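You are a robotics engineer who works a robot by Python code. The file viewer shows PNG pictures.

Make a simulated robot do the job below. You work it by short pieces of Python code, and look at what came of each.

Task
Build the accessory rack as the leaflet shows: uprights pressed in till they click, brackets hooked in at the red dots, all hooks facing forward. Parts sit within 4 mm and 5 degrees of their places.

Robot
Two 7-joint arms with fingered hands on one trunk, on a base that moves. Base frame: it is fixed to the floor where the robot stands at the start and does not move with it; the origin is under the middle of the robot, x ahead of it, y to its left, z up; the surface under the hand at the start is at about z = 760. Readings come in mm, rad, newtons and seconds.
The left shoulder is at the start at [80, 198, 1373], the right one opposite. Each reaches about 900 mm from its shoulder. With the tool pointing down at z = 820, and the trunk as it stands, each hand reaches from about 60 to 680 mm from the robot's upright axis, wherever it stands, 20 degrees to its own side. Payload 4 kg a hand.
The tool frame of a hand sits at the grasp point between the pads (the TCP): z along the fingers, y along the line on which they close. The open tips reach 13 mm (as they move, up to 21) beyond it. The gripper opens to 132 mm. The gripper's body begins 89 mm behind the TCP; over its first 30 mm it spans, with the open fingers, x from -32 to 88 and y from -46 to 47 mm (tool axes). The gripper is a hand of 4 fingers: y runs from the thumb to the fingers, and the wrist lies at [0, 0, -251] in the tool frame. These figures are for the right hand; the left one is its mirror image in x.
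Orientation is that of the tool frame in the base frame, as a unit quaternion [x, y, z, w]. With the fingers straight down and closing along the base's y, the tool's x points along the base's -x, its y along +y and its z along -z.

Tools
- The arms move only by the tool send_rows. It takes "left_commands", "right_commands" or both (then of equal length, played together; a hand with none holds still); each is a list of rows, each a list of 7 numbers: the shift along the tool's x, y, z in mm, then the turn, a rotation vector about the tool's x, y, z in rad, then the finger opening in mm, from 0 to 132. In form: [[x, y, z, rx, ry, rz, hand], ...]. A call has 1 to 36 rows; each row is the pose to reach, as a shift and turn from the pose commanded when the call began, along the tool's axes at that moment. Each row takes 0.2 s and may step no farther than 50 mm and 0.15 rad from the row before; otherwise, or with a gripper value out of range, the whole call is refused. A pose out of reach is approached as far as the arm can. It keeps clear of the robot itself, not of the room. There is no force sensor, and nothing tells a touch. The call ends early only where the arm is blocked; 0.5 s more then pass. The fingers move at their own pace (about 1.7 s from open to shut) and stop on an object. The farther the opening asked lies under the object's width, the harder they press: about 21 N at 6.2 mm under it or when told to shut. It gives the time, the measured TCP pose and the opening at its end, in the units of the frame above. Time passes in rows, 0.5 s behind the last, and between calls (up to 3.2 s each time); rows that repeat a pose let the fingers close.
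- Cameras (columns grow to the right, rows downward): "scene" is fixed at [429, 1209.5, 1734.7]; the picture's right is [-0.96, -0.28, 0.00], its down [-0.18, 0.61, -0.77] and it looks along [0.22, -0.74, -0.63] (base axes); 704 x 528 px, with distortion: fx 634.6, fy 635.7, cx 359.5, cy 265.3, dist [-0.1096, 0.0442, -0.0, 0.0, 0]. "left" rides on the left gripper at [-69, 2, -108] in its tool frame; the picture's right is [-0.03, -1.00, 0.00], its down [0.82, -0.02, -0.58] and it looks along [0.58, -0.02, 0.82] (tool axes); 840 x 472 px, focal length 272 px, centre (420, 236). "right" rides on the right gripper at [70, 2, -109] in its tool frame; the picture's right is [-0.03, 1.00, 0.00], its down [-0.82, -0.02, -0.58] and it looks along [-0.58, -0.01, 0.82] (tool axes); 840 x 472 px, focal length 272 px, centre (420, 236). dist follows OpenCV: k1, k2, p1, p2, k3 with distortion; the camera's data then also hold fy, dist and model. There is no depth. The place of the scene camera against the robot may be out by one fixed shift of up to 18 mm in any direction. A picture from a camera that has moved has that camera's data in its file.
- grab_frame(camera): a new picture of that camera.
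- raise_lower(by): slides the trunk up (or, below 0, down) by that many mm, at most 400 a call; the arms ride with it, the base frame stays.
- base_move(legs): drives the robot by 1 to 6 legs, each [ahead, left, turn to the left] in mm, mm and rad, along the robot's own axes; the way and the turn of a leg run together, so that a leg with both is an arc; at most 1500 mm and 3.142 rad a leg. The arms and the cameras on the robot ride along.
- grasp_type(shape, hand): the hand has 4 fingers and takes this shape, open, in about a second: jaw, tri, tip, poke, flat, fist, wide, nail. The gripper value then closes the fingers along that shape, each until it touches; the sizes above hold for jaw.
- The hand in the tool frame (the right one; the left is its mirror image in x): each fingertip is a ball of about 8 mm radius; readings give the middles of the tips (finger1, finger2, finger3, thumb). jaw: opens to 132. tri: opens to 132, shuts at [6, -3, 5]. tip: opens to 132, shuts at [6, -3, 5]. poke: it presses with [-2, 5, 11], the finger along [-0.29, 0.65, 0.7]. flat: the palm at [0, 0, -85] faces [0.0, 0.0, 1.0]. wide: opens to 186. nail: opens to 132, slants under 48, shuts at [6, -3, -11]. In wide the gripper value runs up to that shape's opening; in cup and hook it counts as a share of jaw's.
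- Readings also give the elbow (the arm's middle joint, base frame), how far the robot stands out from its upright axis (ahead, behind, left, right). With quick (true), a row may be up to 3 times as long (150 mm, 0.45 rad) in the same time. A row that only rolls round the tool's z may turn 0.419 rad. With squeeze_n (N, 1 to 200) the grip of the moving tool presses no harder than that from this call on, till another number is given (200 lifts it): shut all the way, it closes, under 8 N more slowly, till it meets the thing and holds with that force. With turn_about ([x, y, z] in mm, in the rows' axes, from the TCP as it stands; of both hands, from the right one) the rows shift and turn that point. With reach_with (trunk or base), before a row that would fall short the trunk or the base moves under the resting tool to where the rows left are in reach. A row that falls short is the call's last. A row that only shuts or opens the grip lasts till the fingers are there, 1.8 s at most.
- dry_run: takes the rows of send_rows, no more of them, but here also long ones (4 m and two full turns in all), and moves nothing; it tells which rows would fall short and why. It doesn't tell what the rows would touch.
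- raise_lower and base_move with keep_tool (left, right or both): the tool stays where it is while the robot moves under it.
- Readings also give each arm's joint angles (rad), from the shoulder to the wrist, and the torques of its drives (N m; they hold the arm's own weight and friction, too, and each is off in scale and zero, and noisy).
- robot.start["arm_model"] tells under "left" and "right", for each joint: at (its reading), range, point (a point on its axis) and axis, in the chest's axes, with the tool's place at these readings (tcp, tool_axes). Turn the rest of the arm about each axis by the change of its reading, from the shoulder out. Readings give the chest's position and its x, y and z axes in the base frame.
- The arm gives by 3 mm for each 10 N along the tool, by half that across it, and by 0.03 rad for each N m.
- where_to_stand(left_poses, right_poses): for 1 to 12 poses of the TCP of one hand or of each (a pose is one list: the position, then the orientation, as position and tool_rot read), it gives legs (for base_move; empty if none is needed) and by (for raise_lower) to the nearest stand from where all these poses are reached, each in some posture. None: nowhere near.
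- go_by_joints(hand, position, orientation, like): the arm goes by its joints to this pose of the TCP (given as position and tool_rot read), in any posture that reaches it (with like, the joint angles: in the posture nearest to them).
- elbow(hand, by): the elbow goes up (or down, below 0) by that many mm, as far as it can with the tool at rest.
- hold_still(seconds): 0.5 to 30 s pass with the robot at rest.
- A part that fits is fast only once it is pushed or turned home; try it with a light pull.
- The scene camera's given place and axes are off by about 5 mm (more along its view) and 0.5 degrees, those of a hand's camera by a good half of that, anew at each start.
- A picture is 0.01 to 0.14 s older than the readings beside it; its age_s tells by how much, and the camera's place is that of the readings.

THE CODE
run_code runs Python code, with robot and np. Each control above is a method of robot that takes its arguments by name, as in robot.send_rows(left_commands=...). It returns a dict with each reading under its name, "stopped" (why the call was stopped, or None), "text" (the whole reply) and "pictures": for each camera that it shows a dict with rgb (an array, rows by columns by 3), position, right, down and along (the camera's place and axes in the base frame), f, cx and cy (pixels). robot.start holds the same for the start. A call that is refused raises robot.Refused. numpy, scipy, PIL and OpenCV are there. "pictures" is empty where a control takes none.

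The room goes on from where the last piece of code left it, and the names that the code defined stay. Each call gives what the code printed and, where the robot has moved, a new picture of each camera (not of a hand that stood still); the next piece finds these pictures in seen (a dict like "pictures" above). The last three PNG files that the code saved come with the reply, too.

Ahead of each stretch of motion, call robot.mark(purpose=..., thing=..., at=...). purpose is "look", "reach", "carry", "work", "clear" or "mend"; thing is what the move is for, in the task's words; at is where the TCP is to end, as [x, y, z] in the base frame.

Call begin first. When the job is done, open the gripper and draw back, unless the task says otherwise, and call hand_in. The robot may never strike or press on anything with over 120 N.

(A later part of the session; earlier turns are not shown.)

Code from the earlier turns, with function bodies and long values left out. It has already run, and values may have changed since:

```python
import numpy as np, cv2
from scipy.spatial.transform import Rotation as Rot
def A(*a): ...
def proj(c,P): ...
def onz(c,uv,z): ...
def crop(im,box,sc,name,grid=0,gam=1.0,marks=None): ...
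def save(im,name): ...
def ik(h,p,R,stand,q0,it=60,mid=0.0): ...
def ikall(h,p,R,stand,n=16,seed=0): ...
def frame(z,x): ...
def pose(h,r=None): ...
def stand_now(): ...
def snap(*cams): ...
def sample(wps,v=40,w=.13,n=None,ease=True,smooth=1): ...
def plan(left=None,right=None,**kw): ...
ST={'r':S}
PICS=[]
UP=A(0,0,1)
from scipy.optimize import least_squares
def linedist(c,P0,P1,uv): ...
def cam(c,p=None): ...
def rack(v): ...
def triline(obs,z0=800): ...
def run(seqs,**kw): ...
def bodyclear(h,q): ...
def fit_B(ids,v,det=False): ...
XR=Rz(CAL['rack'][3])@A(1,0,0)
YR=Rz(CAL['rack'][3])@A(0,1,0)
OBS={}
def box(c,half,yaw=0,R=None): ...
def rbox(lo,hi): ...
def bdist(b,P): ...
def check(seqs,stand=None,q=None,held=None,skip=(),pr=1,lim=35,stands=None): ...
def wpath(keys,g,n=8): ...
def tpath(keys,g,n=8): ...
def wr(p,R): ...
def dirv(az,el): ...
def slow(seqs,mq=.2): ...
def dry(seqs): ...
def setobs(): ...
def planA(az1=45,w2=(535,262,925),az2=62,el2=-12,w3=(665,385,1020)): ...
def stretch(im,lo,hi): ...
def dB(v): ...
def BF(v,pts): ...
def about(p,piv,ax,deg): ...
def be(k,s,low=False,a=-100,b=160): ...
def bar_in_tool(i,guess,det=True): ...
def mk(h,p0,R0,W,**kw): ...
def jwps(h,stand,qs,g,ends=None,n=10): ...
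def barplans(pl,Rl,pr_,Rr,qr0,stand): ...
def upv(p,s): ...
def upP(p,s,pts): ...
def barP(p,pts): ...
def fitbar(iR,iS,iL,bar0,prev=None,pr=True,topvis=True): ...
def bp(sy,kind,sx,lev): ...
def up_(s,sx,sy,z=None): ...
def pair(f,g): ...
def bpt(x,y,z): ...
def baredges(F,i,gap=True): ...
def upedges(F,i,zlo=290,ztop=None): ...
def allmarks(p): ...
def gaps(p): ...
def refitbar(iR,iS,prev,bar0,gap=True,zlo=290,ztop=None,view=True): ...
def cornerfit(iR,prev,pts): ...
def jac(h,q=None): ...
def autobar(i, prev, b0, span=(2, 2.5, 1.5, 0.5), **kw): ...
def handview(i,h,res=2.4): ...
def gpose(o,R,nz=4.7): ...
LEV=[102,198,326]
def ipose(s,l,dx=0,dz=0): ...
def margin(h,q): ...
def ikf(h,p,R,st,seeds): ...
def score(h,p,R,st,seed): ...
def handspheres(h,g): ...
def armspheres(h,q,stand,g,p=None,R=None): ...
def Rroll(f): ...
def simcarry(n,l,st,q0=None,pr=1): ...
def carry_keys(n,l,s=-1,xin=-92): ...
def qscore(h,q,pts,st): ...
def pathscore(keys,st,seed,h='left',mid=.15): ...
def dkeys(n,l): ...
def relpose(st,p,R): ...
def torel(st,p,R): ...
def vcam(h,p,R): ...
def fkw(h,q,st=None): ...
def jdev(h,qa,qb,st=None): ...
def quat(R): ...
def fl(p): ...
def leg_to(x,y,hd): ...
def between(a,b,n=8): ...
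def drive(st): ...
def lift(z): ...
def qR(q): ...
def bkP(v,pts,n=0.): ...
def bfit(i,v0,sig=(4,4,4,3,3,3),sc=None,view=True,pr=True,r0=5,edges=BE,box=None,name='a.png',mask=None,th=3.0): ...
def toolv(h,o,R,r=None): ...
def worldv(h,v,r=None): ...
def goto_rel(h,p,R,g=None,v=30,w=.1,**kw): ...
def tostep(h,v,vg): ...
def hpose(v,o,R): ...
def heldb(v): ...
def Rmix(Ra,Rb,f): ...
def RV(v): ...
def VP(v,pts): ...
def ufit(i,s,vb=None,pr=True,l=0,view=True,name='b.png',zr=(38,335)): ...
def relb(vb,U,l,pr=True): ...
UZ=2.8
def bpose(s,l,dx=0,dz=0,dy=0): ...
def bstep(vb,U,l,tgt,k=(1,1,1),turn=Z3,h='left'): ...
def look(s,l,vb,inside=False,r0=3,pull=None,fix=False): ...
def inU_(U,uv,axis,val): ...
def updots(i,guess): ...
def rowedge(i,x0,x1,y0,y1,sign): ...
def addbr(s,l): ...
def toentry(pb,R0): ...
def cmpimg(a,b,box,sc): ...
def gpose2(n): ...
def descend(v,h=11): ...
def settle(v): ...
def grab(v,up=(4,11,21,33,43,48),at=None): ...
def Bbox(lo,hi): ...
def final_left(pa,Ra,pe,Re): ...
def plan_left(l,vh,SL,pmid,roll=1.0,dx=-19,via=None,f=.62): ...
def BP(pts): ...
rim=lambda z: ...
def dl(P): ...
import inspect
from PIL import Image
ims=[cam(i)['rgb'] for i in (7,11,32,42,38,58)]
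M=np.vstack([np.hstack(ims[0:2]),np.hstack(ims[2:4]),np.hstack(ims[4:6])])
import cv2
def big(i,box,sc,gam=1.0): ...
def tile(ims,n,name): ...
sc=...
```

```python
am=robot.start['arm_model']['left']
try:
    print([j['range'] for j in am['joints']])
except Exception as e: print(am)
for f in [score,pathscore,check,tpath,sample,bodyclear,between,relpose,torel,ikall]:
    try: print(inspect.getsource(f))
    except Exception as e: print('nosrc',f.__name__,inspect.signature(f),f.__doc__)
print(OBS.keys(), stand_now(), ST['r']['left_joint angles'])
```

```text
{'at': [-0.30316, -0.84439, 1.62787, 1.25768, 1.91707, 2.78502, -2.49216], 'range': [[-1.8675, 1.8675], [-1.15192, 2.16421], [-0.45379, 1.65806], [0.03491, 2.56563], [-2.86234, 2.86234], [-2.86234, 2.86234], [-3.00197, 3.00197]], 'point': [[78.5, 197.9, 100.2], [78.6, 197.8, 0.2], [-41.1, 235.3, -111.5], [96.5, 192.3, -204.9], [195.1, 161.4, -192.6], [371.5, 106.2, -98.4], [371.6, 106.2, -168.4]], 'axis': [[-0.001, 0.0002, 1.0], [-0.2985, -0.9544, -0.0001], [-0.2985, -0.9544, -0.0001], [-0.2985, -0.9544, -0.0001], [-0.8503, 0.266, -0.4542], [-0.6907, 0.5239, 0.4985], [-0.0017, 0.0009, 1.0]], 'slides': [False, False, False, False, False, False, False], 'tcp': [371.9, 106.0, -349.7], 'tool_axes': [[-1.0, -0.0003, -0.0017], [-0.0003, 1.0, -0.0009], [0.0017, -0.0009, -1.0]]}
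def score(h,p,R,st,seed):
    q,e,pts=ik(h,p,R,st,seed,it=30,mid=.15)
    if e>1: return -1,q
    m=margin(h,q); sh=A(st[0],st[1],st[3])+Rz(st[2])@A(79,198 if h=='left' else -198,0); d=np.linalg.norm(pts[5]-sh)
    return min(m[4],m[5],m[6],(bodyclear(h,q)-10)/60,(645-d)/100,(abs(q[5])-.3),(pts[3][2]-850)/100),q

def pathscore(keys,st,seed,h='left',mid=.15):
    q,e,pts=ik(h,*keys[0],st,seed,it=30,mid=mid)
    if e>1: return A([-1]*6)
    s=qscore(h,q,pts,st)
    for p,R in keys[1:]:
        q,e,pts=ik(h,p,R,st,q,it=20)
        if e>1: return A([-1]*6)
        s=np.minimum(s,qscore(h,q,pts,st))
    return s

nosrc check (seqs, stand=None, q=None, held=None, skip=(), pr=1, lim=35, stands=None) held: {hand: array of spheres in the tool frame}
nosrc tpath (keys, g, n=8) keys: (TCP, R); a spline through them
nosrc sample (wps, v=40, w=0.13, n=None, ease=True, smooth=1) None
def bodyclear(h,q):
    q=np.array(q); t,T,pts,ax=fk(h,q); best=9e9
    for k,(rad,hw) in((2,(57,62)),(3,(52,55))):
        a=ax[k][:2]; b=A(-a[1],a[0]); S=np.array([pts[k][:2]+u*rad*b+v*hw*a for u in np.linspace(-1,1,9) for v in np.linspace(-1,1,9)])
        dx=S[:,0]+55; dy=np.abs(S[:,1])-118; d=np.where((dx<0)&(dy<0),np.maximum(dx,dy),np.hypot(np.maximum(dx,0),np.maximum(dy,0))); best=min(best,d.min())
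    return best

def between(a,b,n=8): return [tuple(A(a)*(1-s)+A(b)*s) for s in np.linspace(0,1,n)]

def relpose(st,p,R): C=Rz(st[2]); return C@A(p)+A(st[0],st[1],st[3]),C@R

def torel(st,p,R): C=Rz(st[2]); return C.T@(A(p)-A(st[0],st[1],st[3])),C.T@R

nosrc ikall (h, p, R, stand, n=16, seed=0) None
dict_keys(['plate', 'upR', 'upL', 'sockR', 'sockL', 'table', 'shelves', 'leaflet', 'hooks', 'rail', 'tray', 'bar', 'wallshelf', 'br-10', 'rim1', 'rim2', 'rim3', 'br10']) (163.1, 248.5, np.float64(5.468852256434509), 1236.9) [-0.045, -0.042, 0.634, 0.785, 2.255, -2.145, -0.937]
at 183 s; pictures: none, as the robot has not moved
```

```python
def Rd(yaw): return frame(-UP,dirv(yaw,0))
print(Rd(0))
q0=np.array(ST['r']['left_joint angles']); s0=stand_now(); p0,R0=pose('left')
pg=A(751,430,803)
q=q0
for f in np.linspace(0,1,8):
    q,e,pts=ik('left',p0*(1-f)+(pg+60*UP)*f,Rmix(R0,Rd(-11.65),f),s0,q); print(np.round(q,2),round(e,2),round(bodyclear('left',q)))
qg,e,pts=ik('left',pg,Rd(-11.65),s0,q); print('grip',np.round(qg,2),e,np.round(pts))
for l in (0,1):
  pe=rack((-69,0,LEV[l]+UZ+12))
  for st in [(163,248,5.5,1237),(163,248,-25,1300),(140,60,0,1270),(140,-60,0,1270),(140,-60,0,1340),(200,-170,0,1270),(200,-170,0,1340)]:
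    for yaw in (83.4,-96.6):
        q=qg.copy()
        pa,Ra=relpose(st,*torel(s0,pg,Rd(-11.65)))
        for f in np.linspace(0,1,8): q,e,pts=ik('left',pa*(1-f)+pe*f,Rmix(Ra,Rd(yaw),f),st,q)
        print(l,st,yaw,np.round(q,2),round(e,1),round(bodyclear('left',q)),np.round(pts[3]))
```

```text
[[ 1.  0. -0.]
 [ 0. -1. -0.]
 [ 0.  0. -1.]]
[-0.04 -0.04  0.63  0.78  2.25 -2.15 -0.94] 0.01 71
[ 0.   -0.01  0.71  0.82  2.1  -2.23 -0.81] 0.0 77
[ 0.02  0.03  0.77  0.83  1.96 -2.33 -0.7 ] 0.0 85
[ 0.01  0.1   0.82  0.83  1.83 -2.42 -0.63] 0.05 95
[-0.01  0.17  0.83  0.83  1.68 -2.51 -0.59] 0.05 106
[-0.05  0.25  0.81  0.83  1.5  -2.57 -0.58] 0.06 117
[-0.09  0.34  0.74  0.86  1.29 -2.59 -0.61] 0.0 128
[-0.14  0.43  0.61  0.92  1.04 -2.57 -0.69] 0.0 139
grip [-0.14  0.46  0.39  0.99  0.87 -2.35 -0.86] 0.00010552355396863428 [[ 222.  453. 1337.]
 [ 223.  453. 1237.]
 [ 298.  450. 1087.]
 [ 448.  443. 1004.]
 [ 552.  439.  997.]
 [ 751.  430. 1054.]
 [ 751.  430.  984.]]
0 (163, 248, 5.5, 1237) 83.4 [-0.91  0.3   1.02  0.58  0.94 -2.44  1.64] 0.1 93 [ 374.  291. 1070.]
0 (163, 248, 5.5, 1237) -96.6 [-0.91  0.45  0.56  1.03  1.24 -2.8  -1.2 ] 0.1 99 [ 383.  282. 1027.]
0 (163, 248, -25, 1300) 83.4 [-0.45 -0.25  1.18  0.97  0.95 -2.46  1.73] 0.0 68 [ 391.  304. 1067.]
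0 (163, 248, -25, 1300) -96.6 [-0.45 -0.05  0.74  1.35  1.25 -2.81 -1.12] 0.0 71 [ 399.  295. 1026.]
0 (140, 60, 0, 1270) 83.4 [-0.48 -0.3   1.3   0.97  1.05 -2.59  1.41] 0.0 70 [ 318.  207. 1050.]
0 (140, 60, 0, 1270) -96.6 [-0.48 -0.2   1.07  1.18  1.27 -2.83 -1.52] 0.0 71 [ 325.  203. 1025.]
0 (140, -60, 0, 1270) 83.4 [-0.18 -0.48  1.36  1.11  1.1  -2.65  1.17] 0.0 41 [ 292.  125. 1042.]
0 (140, -60, 0, 1270) -96.6 [-0.18 -0.4   1.21  1.25  1.26 -2.83 -1.81] 0.0 41 [ 298.  123. 1025.]
0 (140, -60, 0, 1340) 83.4 [-0.18 -0.37  1.    1.28  0.95 -2.45  1.01] 0.0 41 [ 285.  126. 1069.]
0 (140, -60, 0, 1340) -96.6 [-0.18 -0.12  0.51  1.63  1.19 -2.74 -1.89] 0.0 57 [ 295.  124. 1032.]
0 (200, -170, 0, 1270) 83.4 [ 0.15 -0.76  1.41  1.37  1.15 -2.7   0.89] 0.0 -7 [ 292.   30. 1036.]
0 (200, -170, 0, 1270) -96.6 [ 0.15 -0.7   1.31  1.44  1.26 -2.83 -2.14] 0.0 -6 [ 296.   30. 1025.]
0 (200, -170, 0, 1340) 83.4 [ 0.15 -0.6   1.01  1.51  0.98 -2.49  0.72] 0.0 -4 [ 285.   29. 1062.]
0 (200, -170, 0, 1340) -96.6 [ 0.15 -0.33  0.54  1.84  1.27 -2.83 -2.14] 0.0 33 [ 296.   30. 1025.]
1 (163, 248, 5.5, 1237) 83.4 [-0.91  0.41  1.31  0.25  1.06 -2.6   1.76] 0.0 97 [ 378.  287. 1144.]
1 (163, 248, 5.5, 1237) -96.6 [-0.91  0.41  1.16  0.47  1.27 -2.83 -1.17] 0.0 97 [ 383.  281. 1121.]
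1 (163, 248, -25, 1300) 83.4 [-0.45 -0.29  1.63  0.67  1.13 -2.67  1.9 ] 0.0 68 [ 396.  299. 1135.]
1 (163, 248, -25, 1300) -96.6 [-0.45 -0.26  1.52  0.79  1.27 -2.83 -1.1 ] 0.0 68 [ 399.  295. 1121.]
1 (140, 60, 0, 1270) 83.4 [-0.48 -0.29  1.63  0.73  1.27 -2.83  1.63] 17.5 70 [ 329.  201. 1106.]
1 (140, 60, 0, 1270) -96.6 [-0.48 -0.29  1.63  0.73  1.27 -2.83 -1.51] 17.6 70 [ 329.  201. 1106.]
1 (140, -60, 0, 1270) 83.4 [-0.18 -0.52  1.63  1.01  1.27 -2.83  1.33] 41.8 41 [ 300.  123. 1081.]
1 (140, -60, 0, 1270) -96.6 [-0.18 -0.53  1.63  1.01  1.27 -2.83 -1.81] 41.8 41 [ 299.  123. 1081.]
1 (140, -60, 0, 1340) 83.4 [-0.18 -0.52  1.51  1.03  1.15 -2.7   1.22] 0.0 41 [ 294.  124. 1132.]
1 (140, -60, 0, 1340) -96.6 [-0.18 -0.48  1.42  1.11  1.26 -2.83 -1.81] 0.0 41 [ 298.  123. 1121.]
1 (200, -170, 0, 1270) 83.4 [ 0.15 -0.9   1.63  1.42  1.27 -2.83  1.01] 56.9 -9 [ 285.   29. 1064.]
1 (200, -170, 0, 1270) -96.6 [ 0.15 -0.9   1.63  1.42  1.27 -2.83 -2.13] 56.9 -9 [ 285.   29. 1064.]
1 (200, -170, 0, 1340) 83.4 [ 0.15 -0.83  1.57  1.3   1.2  -2.76  0.94] 0.0 -8 [ 294.   30. 1127.]
1 (200, -170, 0, 1340) -96.6 [ 0.15 -0.8   1.52  1.33  1.26 -2.83 -2.14] 0.0 -7 [ 296.   30. 1121.]
at 183 s; pictures: none, as the robot has not moved
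```

```python
Rg=Rd(-11.65)
keys=[(p0,R0),(p0+20*YR+3*UP,R0),(p0+62*YR+26*UP+5*XR,Rmix(R0,Rg,.14)),(A(650,372,905),Rmix(R0,Rg,.62)),(A(690,441,908),Rg)]
wp=tpath(keys,62); n=len(wp)
wp=[(w_[0],w_[1],float(np.interp(i/(n-1),[0,.4,.9,1],[62,62,132,132]))) for i,w_ in enumerate(wp)]
s1=plan(left=wp,v=36,w=.12)
Q,i1,W=check(s1,lim=30); dry(s1)
for s in s1['left']: print(np.round(s[0]),round(s[2]))
c=vcam('left',A(690,441,908),Rg); print(proj(c,BP([(-55,26,809),(-55,135,809),(283,26,809),(283,135,809)])))
```

```text
left rows 16 {'err': 0.08, 'dq': 0.12, 'q6': 2.22, 'lim': 0.03} q [-0.12  0.06  1.18  0.81  1.27 -2.83 -0.48]
  clear: left/wrist/rim2 0@0; left/palm/rim1 8@0; left/wrist/shelves 11@0; left/forearm/rim3 11@0; left/wrist/rim3 11@0; left/finger/br10 13@0; left/neck/rim1 14@0; left/forearm/rim2 14@0; left/palm/shelves 19@0; left/neck/shelves 21@0; left/forearm/shelves 23@0; left/finger/upL 25@0; left/neck/rim3 25@0; left/column 68@4; arms 210@(4, 'upper', 'upper')
DRY ['every row is in reach']
[605. 244. 851.] 62
[610. 268. 861.] 62
[614. 283. 871.] 62
[618. 293. 880.] 62
[622. 304. 887.] 62
[627. 317. 893.] 62
[632. 330. 897.] 69
[638. 345. 901.] 78
[644. 359. 903.] 87
[651. 374. 905.] 96
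[658. 388. 906.] 110
[666. 401. 907.] 119
[673. 414. 908.] 128
[681. 426. 908.] 132
[687. 437. 908.] 132
[690. 441. 908.] 132
[[329.78 -33.78]
 [521.24 -27.08]
 [373.74 332.36]
 [458.34 333.49]]
at 183 s; pictures: scene
```

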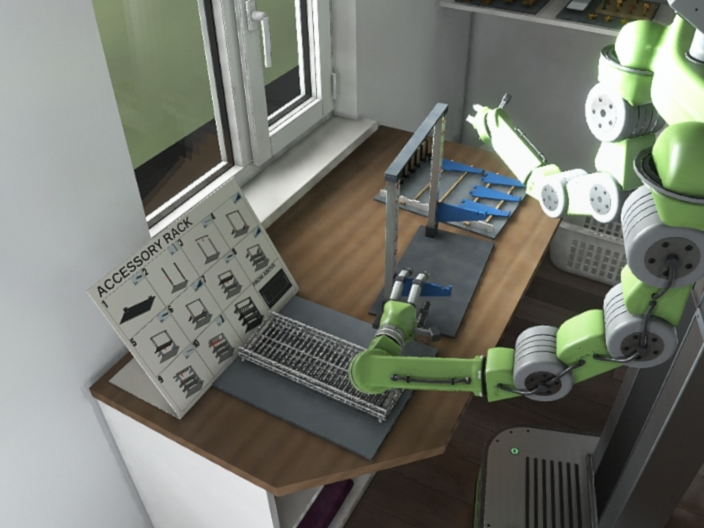

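```python
Rr=lambda a: Rot.from_rotvec(XR*np.radians(a)).as_matrix()
keys=[(p0,R0),(p0+18*YR+3*UP,Rr(4)@R0),(p0+62*YR+24*UP+5*XR,Rr(20)@R0),(A(640,358,892),Rmix(R0,Rg,.62)),(A(664,428,893),Rmix(R0,Rg,.97))]
wp=tpath(keys,62); n=len(wp)
wp=[(w_[0],w_[1],float(np.interp(i/(n-1),[0,.4,.9,1],[62,62,132,132]))) for i,w_ in enumerate(wp)]
s1=plan(left=wp,v=36,w=.125)
Q,i1,W=check(s1,lim=30); dry(s1)
for s in s1['left']: print(np.round(s[0]),round(s[2]))
c=vcam('left',*keys[-1]); print(proj(c,BP([(-55,26,809),(-55,135,809),(283,26,809),(283,135,809)])))
```

```text
left rows 14 {'err': 0.03, 'dq': 0.14, 'q6': 2.2, 'lim': 0.03} q [-0.13 -0.07  1.24  0.88  1.32 -2.83 -0.45]
  clear: left/finger/br10 10@0; left/palm/rim1 16@0; left/wrist/rim2 18@0; left/finger/upL 25@0; left/neck/rim1 26@0; left/wrist/rim3 26@0; left/forearm/rim3 27@0; left/palm/shelves 27@0; left/wrist/shelves 28@0; left/column 59@3; arms 210@(3, 'upper', 'upper')
DRY ['every row is in reach']
[605. 243. 851.] 62
[609. 263. 860.] 62
[613. 280. 868.] 62
[618. 295. 876.] 62
[623. 309. 882.] 62
[627. 323. 886.] 69
[632. 336. 889.] 83
[637. 351. 891.] 92
[642. 365. 892.] 101
[648. 380. 893.] 114
[653. 395. 893.] 123
[658. 410. 893.] 132
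[662. 423. 893.] 132
[664. 428. 893.] 132
[[369.01  16.94]
 [560.34  23.41]
 [389.71 352.37]
 [474.16 357.25]]
at 183 s; pictures: scene
```

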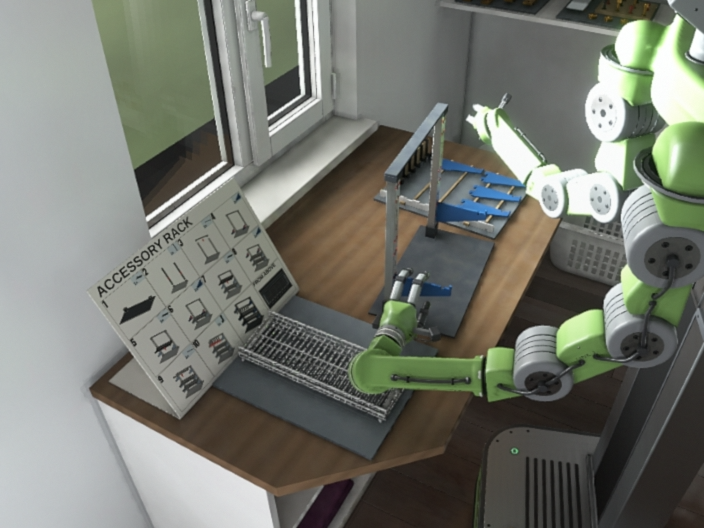

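```python
robot.mark(purpose='reach',thing='wire shelf',at=fl(pg))
r=run(s1); print(r['stopped'],r['left_joint angles'],stand_now())
c1=snap('left'); cs=snap('scene')
Image.fromarray(big(c1['id'],(340,0,600,200),6,.85)).save('a.png')
Image.fromarray(big(c1['id'],(350,250,510,390),9,.85)).save('b.png')
```

```text
left err [ 1.1 -2.3 -0.2] rot deg [-0.26 -0.37  0.04] w 132.2
None [-0.126, -0.07, 1.197, 0.937, 1.374, -2.882, -0.396] (164.4, 248.7, np.float64(5.468852256434509), 1240.4)
pic 166 left
pic 167 scene
at 187 s; pictures: scene, left, a.png, b.png
```

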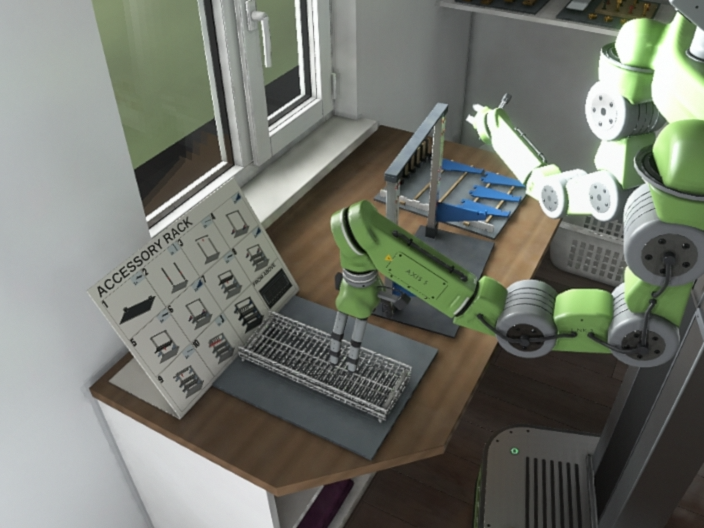

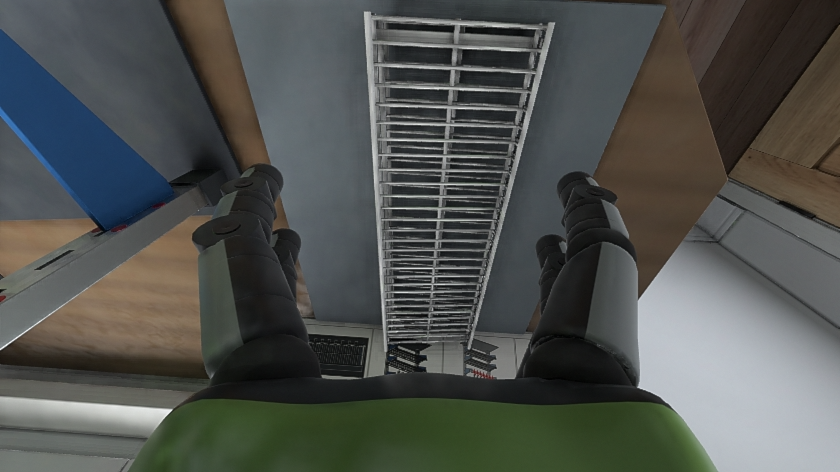

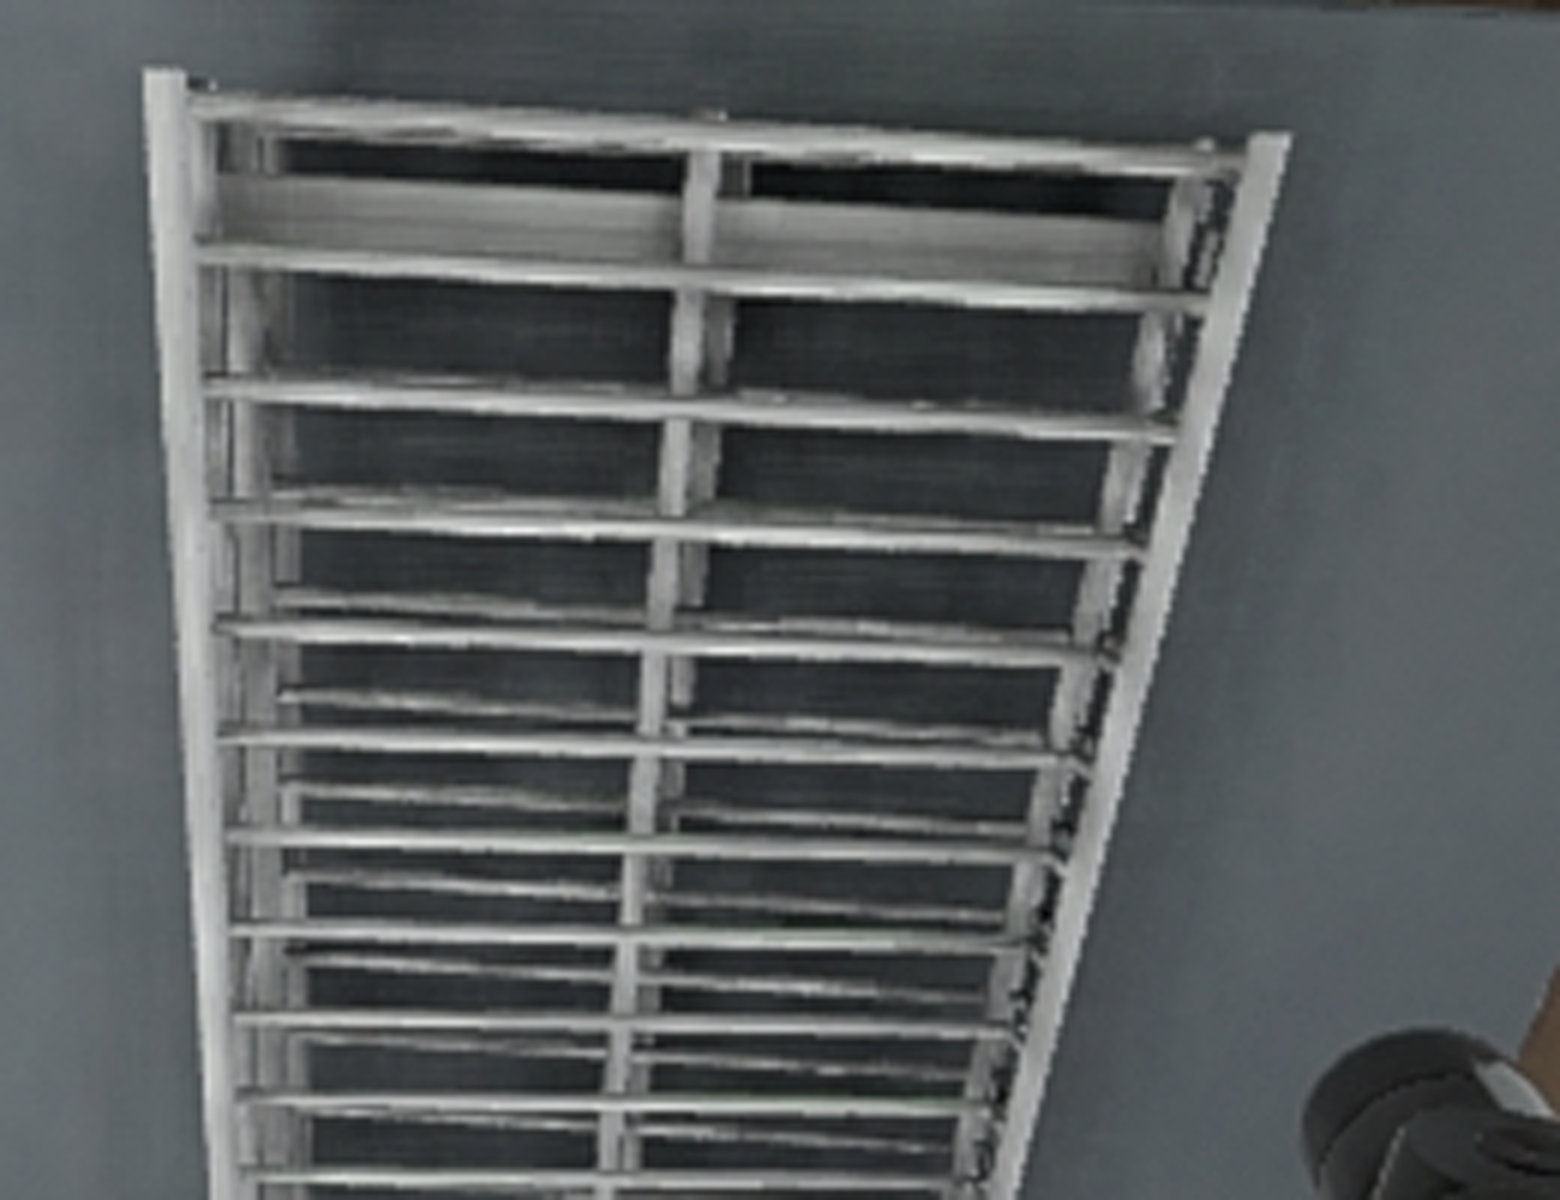

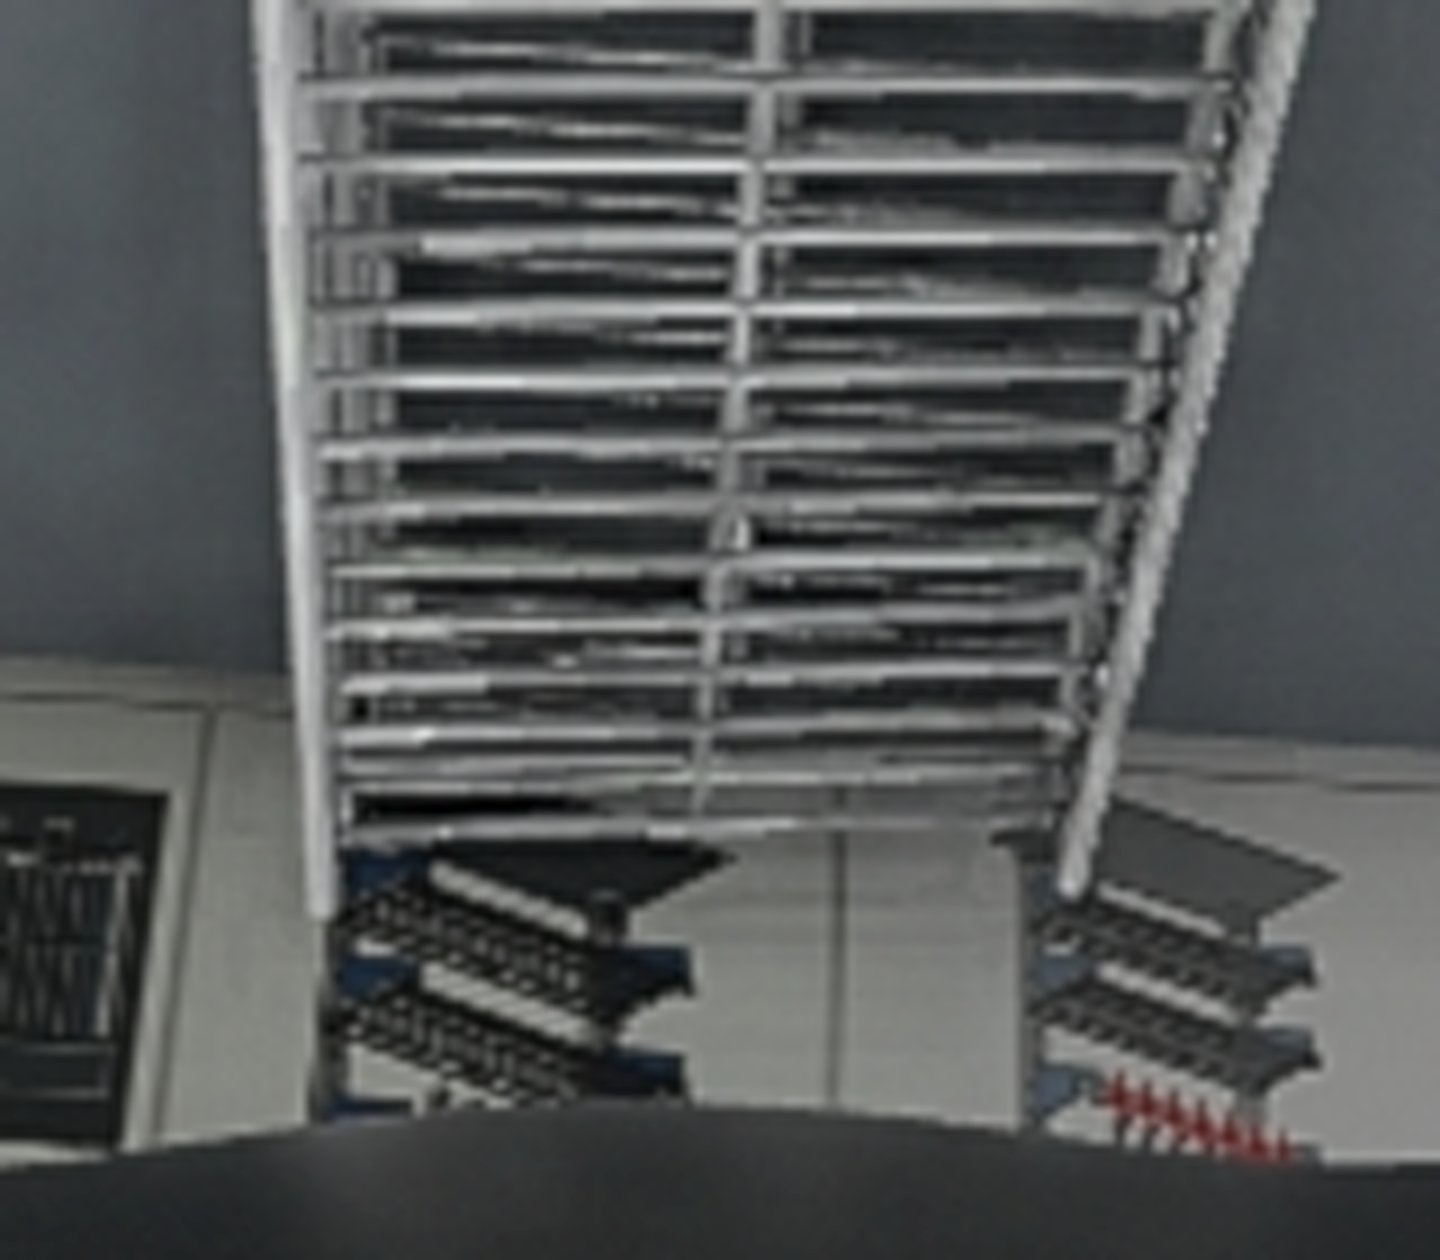

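```python
c=cam(166)
uv=A([367.2,11.7],[552.2,22.5],[385.8,351.7],[469.1,349.2]) if False else np.array([[367.2,11.7],[552.2,22.5],[385.8,351.7],[469.1,349.2]])
for z in (805,809.5,813):
    P=np.array([onz(c,u,z) for u in uv]); print(z,np.round(P[:,:2],1).tolist(),'w',np.linalg.norm(P[0]-P[1]),np.linalg.norm(P[2]-P[3]),'l',np.linalg.norm(P[0]-P[2]),np.linalg.norm(P[1]-P[3]),np.degrees(np.arctan2(*(P[2]+P[3]-P[0]-P[1])[[1,0]])),P.mean(0))
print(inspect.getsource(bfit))
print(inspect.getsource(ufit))
```

```text
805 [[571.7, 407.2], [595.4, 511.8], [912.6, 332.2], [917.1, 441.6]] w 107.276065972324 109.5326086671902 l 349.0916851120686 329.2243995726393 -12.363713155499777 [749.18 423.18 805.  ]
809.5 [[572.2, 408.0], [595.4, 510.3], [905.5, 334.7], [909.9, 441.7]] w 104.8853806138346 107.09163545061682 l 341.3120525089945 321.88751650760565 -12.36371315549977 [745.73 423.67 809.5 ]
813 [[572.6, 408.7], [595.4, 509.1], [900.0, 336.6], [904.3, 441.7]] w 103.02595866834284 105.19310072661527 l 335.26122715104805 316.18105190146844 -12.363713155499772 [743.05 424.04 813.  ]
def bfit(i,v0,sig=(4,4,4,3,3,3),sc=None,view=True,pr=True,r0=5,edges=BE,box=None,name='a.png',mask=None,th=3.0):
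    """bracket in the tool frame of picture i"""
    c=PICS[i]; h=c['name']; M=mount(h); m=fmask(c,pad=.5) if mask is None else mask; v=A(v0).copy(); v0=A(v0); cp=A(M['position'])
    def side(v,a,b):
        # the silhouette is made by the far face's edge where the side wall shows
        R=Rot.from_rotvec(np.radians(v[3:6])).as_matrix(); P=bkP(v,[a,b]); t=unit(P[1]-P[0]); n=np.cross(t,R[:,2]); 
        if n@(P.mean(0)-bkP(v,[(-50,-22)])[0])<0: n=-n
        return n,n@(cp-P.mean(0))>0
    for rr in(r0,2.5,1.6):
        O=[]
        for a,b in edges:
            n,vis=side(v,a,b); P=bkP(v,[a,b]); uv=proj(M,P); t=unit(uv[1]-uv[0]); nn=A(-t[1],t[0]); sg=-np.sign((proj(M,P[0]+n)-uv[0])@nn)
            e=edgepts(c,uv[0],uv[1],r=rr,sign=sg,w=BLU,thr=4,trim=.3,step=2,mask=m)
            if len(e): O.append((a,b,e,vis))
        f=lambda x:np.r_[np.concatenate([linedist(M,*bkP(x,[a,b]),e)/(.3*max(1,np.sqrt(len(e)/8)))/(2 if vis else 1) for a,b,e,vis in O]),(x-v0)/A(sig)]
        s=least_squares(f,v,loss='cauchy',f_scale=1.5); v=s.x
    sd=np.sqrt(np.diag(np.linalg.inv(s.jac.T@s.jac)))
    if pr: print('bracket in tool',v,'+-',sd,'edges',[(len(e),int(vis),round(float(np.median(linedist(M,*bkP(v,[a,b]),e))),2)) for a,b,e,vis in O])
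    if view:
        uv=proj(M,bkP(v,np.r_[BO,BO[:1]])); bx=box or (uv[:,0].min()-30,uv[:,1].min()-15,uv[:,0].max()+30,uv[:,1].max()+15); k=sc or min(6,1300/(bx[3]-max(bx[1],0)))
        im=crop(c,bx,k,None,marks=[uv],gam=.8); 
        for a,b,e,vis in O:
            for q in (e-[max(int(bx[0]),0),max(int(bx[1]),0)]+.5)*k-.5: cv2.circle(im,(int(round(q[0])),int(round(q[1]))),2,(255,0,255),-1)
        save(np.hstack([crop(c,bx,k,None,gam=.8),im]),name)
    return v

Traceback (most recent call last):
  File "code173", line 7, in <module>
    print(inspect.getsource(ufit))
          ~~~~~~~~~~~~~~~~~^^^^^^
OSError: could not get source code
at 187 s; pictures: none, as the robot has not moved
```

```python
from scipy.ndimage import map_coordinates, gaussian_filter, gaussian_filter1d
from scipy.signal import find_peaks
g=cam(166)['rgb'].astype(float).mean(2)
# profile along lines between the rims
for f in (.2,.35,.65,.8):
    a=uv[0]*(1-f)+uv[1]*f-.5; b=uv[2]*(1-f)+uv[3]*f-.5; t=np.linspace(-.01,1,3400); P=a+t[:,None]*(b-a); pr_=map_coordinates(g,[P[:,1],P[:,0]],order=3)
    pk,_=find_peaks(pr_,prominence=25,height=120); W_=np.array([onz(c,u,797) for u in P[pk]]); x=(W_-W_[0])@dirv(-12.4,0); print(f,len(pk),np.round(x,1).tolist())
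```

```text
0.2 39 [0.0, 5.5, 12.1, 23.8, 33.7, 36.0, 44.0, 47.9, 54.9, 59.8, 65.8, 71.7, 77.0, 83.5, 87.4, 95.5, 107.1, 119.3, 131.1, 143.4, 152.7, 155.0, 167.1, 178.9, 185.3, 190.4, 202.8, 207.1, 215.1, 227.4, 238.9, 250.5, 262.2, 275.1, 286.4, 298.6, 310.2, 318.1, 349.4]
0.35 37 [0.0, 5.1, 11.9, 23.7, 33.1, 35.5, 44.1, 47.2, 58.9, 65.3, 70.8, 76.5, 82.7, 94.4, 106.6, 108.8, 117.9, 129.7, 142.0, 153.4, 165.5, 177.1, 184.9, 188.7, 195.6, 201.0, 206.8, 212.5, 224.4, 236.9, 248.9, 260.2, 272.5, 284.3, 308.1, 314.6, 330.6]
0.65 34 [0.0, 5.5, 11.9, 23.7, 35.3, 44.2, 46.8, 54.9, 58.7, 66.0, 70.3, 81.8, 87.6, 93.4, 98.5, 104.9, 116.7, 119.8, 128.3, 140.0, 151.9, 163.2, 174.6, 186.2, 198.3, 209.7, 221.4, 232.7, 255.8, 267.9, 279.1, 290.9, 302.1, 315.1]
0.8 27 [0.0, 12.0, 23.0, 34.8, 46.3, 55.0, 57.8, 69.4, 80.9, 92.4, 103.8, 115.4, 127.1, 138.7, 161.4, 173.1, 184.8, 196.6, 207.9, 219.7, 230.7, 253.8, 265.9, 276.7, 288.5, 300.2, 311.5]
at 187 s; pictures: none, as the robot has not moved
```

```python
def grey(c):
    P=PICS[c['id']]
    if '_gr' not in P: P['_gr']=P['rgb'].astype(float).mean(2)
    return P['_gr']
def ridge(c,a,b,wid,r=2.0,step=4,mask=None,thr=14):
    """centres of a bright line of about wid px between pixels a and b"""
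    g=grey(c); a=A(a); b=A(b); L=np.linalg.norm(b-a)
    if L<2 or L>3000: return np.zeros((0,2))
    t=(b-a)/L; n=A(-t[1],t[0]); out=[]; H,W_=g.shape
    for s in np.arange(step/2,L,step):
        w=np.interp(s,[0,L],wid) if np.ndim(wid) else wid
        q=a+s*t; o=np.arange(-r-w-1.5,r+w+1.51,.1)
        P=q+o[:,None]*n
        if P[:,0].min()<1 or P[:,1].min()<1 or P[:,0].max()>W_-2 or P[:,1].max()>H-2: continue
        if mask is not None and mask[np.round(P[:,1]).astype(int),np.round(P[:,0]).astype(int)].any(): continue
        v=sum(map_coordinates(g,[P[:,1]+k*t[1],P[:,0]+k*t[0]],order=1) for k in(-1,0,1))/3
        d=gaussian_filter1d(v,6,order=1)*10; k=int(round(max(w/2,.9)*10)); sc=np.roll(d,k)-np.roll(d,-k); sc[np.abs(o)>r]=-1e9
        j=sc.argmax()
        if sc[j]>thr and abs(o[j])<r-.15: out.append(P[j])
    return np.array(out).reshape(-1,2)
SH=dict(L=165.,W=53.,pitch=12.,h=12.,W2=46.,h2=14.5)
def shP(v,pts): return A(v[:3])+np.array(pts,float)@Rot.from_rotvec(np.radians(v[3:6])).as_matrix().T
def shlines(S):
    L=[]
    for s in(-1,1):
        for x0 in np.linspace(-S['L'],S['L'],5)[:-1]: L.append(('rim',(x0,s*S['W'],0),(x0+S['L']/2,s*S['W'],0),4.))
    for i in range(28):
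        x=(i-13.5)*S['pitch']
        for s in(-1,1): L.append(('x%d'%i,(x,s*5,-S['h']),(x,s*(S['W2']-6),-S['h']),2.))
    for x0 in np.linspace(-S['L'],S['L'],5)[:-1]: L.append(('mid',(x0,0,-S['h2']),(x0+S['L']/2,0,-S['h2']),3.2))
    return L
def shobs(c,v,S,r,mask=None):
    O=[]
    for k,(nm,a,b,d) in enumerate(shlines(S)):
        P=shP(v,[a,b]); z=(P-c['position'])@c['along']
        if z.min()<25: continue
        u=proj(c,P); e=ridge(c,u[0],u[1],d*c['f']/z,r=r,mask=mask)
        if len(e)>=2: O.append((k,e))
    return O
def shdraw(c,v,S,box,sc,name,O=None):
    M=[proj(c,shP(v,np.linspace(a,b,4))) for nm,a,b,d in shlines(S) if ((shP(v,[a,b])-c['position'])@c['along']).min()>25]
    im=crop(c,box,sc,None,marks=M,gam=.85)
    for k,e in O or []:
        for q in (e-[max(int(box[0]),0),max(int(box[1]),0)]+.5)*sc-.5: cv2.circle(im,(int(round(q[0])),int(round(q[1]))),2,(255,0,255),-1)
    if name: save(im,name)
    return im
c=cam(166); S=dict(SH)
cor=[(-165,-53,0),(-165,53,0),(165,-53,0),(165,53,0)]
s=least_squares(lambda v:(proj(c,shP(v,cor))-(uv-.5)).ravel(),A(746,424,809,0,0,-12.4)); vs=s.x; print(vs,s.fun)
shdraw(c,vs,S,(340,0,600,370),4,'a.png');
```

```text
[745.   424.9  809.76  -6.18   0.65 -12.4 ] [-0.04 -0.14 -0.02  0.13  0.23 -0.03 -0.1   0.07]
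at 187 s; pictures: a.png
```

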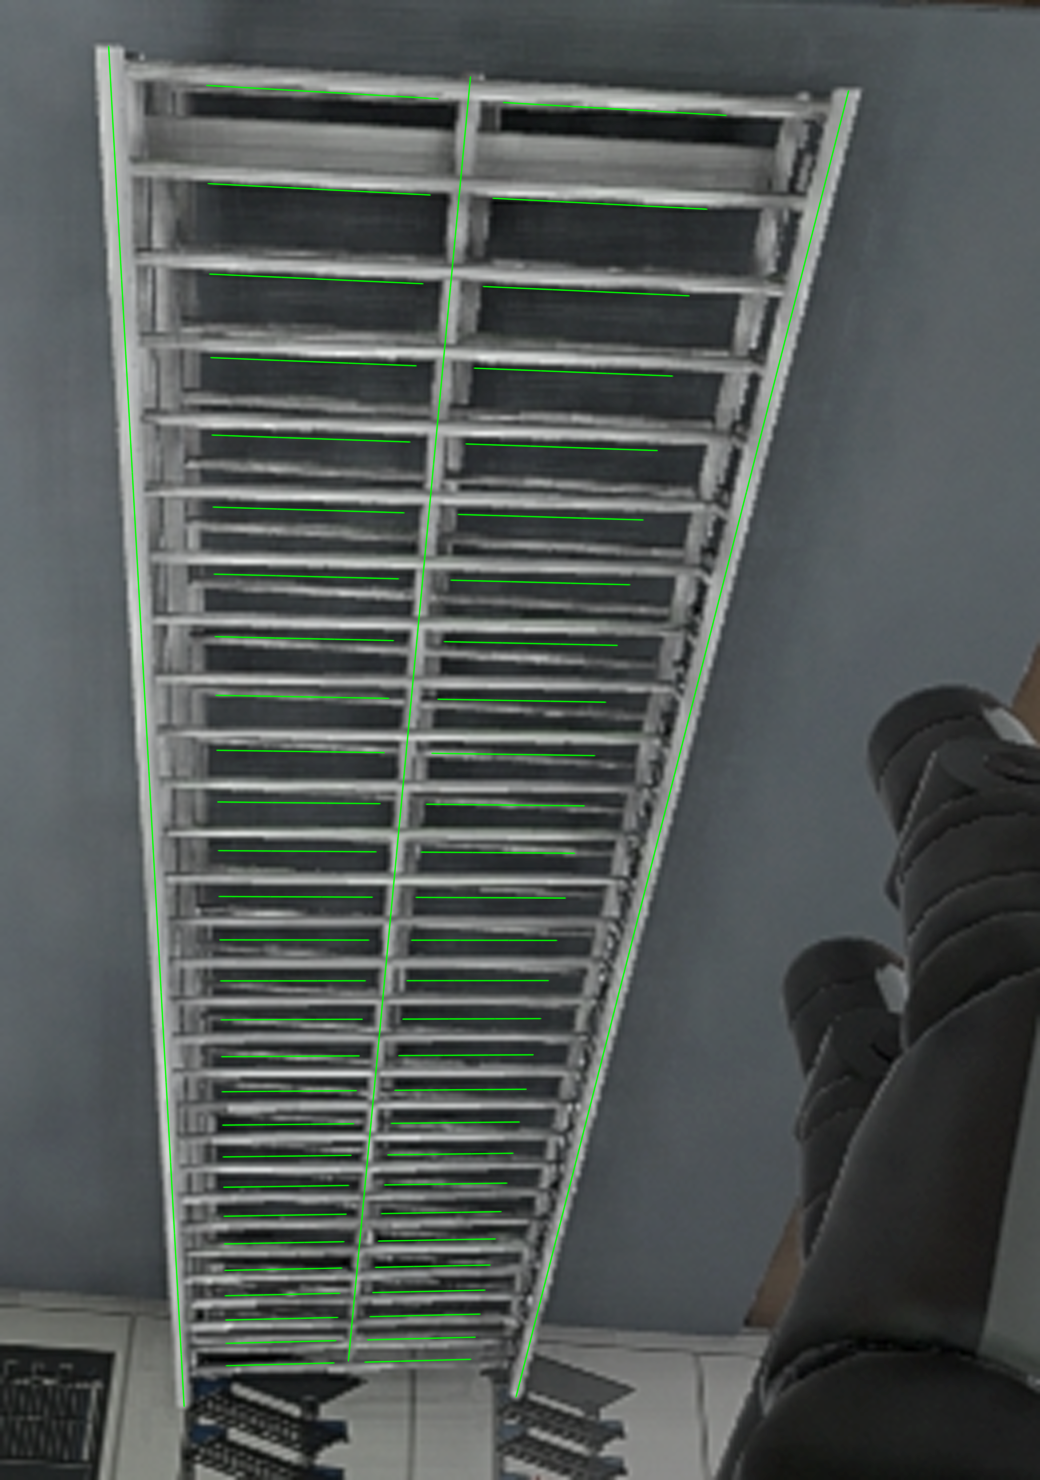

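```python
def shlines(S):
    L=[]
    for s in(-1,1):
        for x0 in np.linspace(-S['L'],S['L'],9)[:-1]: L.append(('rim',(x0,s*S['W'],0),(x0+S['L']/4,s*S['W'],0),4.))
    for i in range(29):
        x=(i-14)*S['pitch']
        for s in(-1,1): L.append(('x%d'%i,(x,s*5,-S['h']),(x,s*(S['W2']-6),-S['h']),2.))
    for x0 in np.linspace(-S['L'],S['L'],9)[:-1]: L.append(('mid',(x0,0,-S['h2']),(x0+S['L']/4,0,-S['h2']),3.2))
    return L
S=dict(SH); S['pitch']=11.64
KEYS=['W','pitch','h','h2']
def shfit1(c,v,S,free=(),rs=(2.2,1.5,1.2),mask=None,extra=None,sig=(5,5,5,4,4,4),pr=True):
    v0=A(v).copy(); x=np.r_[v,[S[k] for k in free]]
    mk=lambda x:{**S,**dict(zip(free,x[6:]))}
    for r in rs:
        O=shobs(c,x[:6],mk(x),r,mask)
        def f(x):
            L=shlines(mk(x)); out=[linedist(c,*shP(x,L[k][1:3]),e)/(.3*max(1,np.sqrt(len(e)/4))) for k,e in O]
            if extra: out.append(extra(x,mk(x)))
            return np.r_[np.concatenate(out),(x[:6]-v0)/A(sig)]
        s=least_squares(f,x,loss='cauchy',f_scale=1.); x=s.x
    sd=np.sqrt(np.diag(np.linalg.inv(s.jac.T@s.jac)))
    if pr: print('shelf',x,'+-',sd,'lines',len(O),'med',round(float(np.median(np.abs(s.fun)))*.3,2))
    return x[:6],mk(x),O
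ex=lambda x,S:(proj(c,shP(x,[(-S['L'],-S['W'],0),(-S['L'],S['W'],0),(S['L'],-S['W'],0),(S['L'],S['W'],0)]))-(uv-.5)).ravel()/.4
v1,S1,O=shfit1(c,vs,S,free=KEYS,extra=ex)
shdraw(c,v1,S1,(340,0,600,370),4,'a.png',O);
ims=[shdraw(cam(i),v1,S1,bx,k,None) for i,bx,k in ((98,(0,0,400,380),2),(167,(230,300,430,430),4),(73,(0,0,400,380),2),(101,(420,160,560,380),3.5))]
tile(ims,2,'b.png')
```

```text
shelf [744.92 424.77 809.54  -6.31   0.6  -12.45  52.97  11.63  10.73  12.28] +- [0.2  0.06 0.41 0.1  0.04 0.02 0.12 0.02 0.45 0.4 ] lines 82 med 0.07
at 187 s; pictures: a.png, b.png
```

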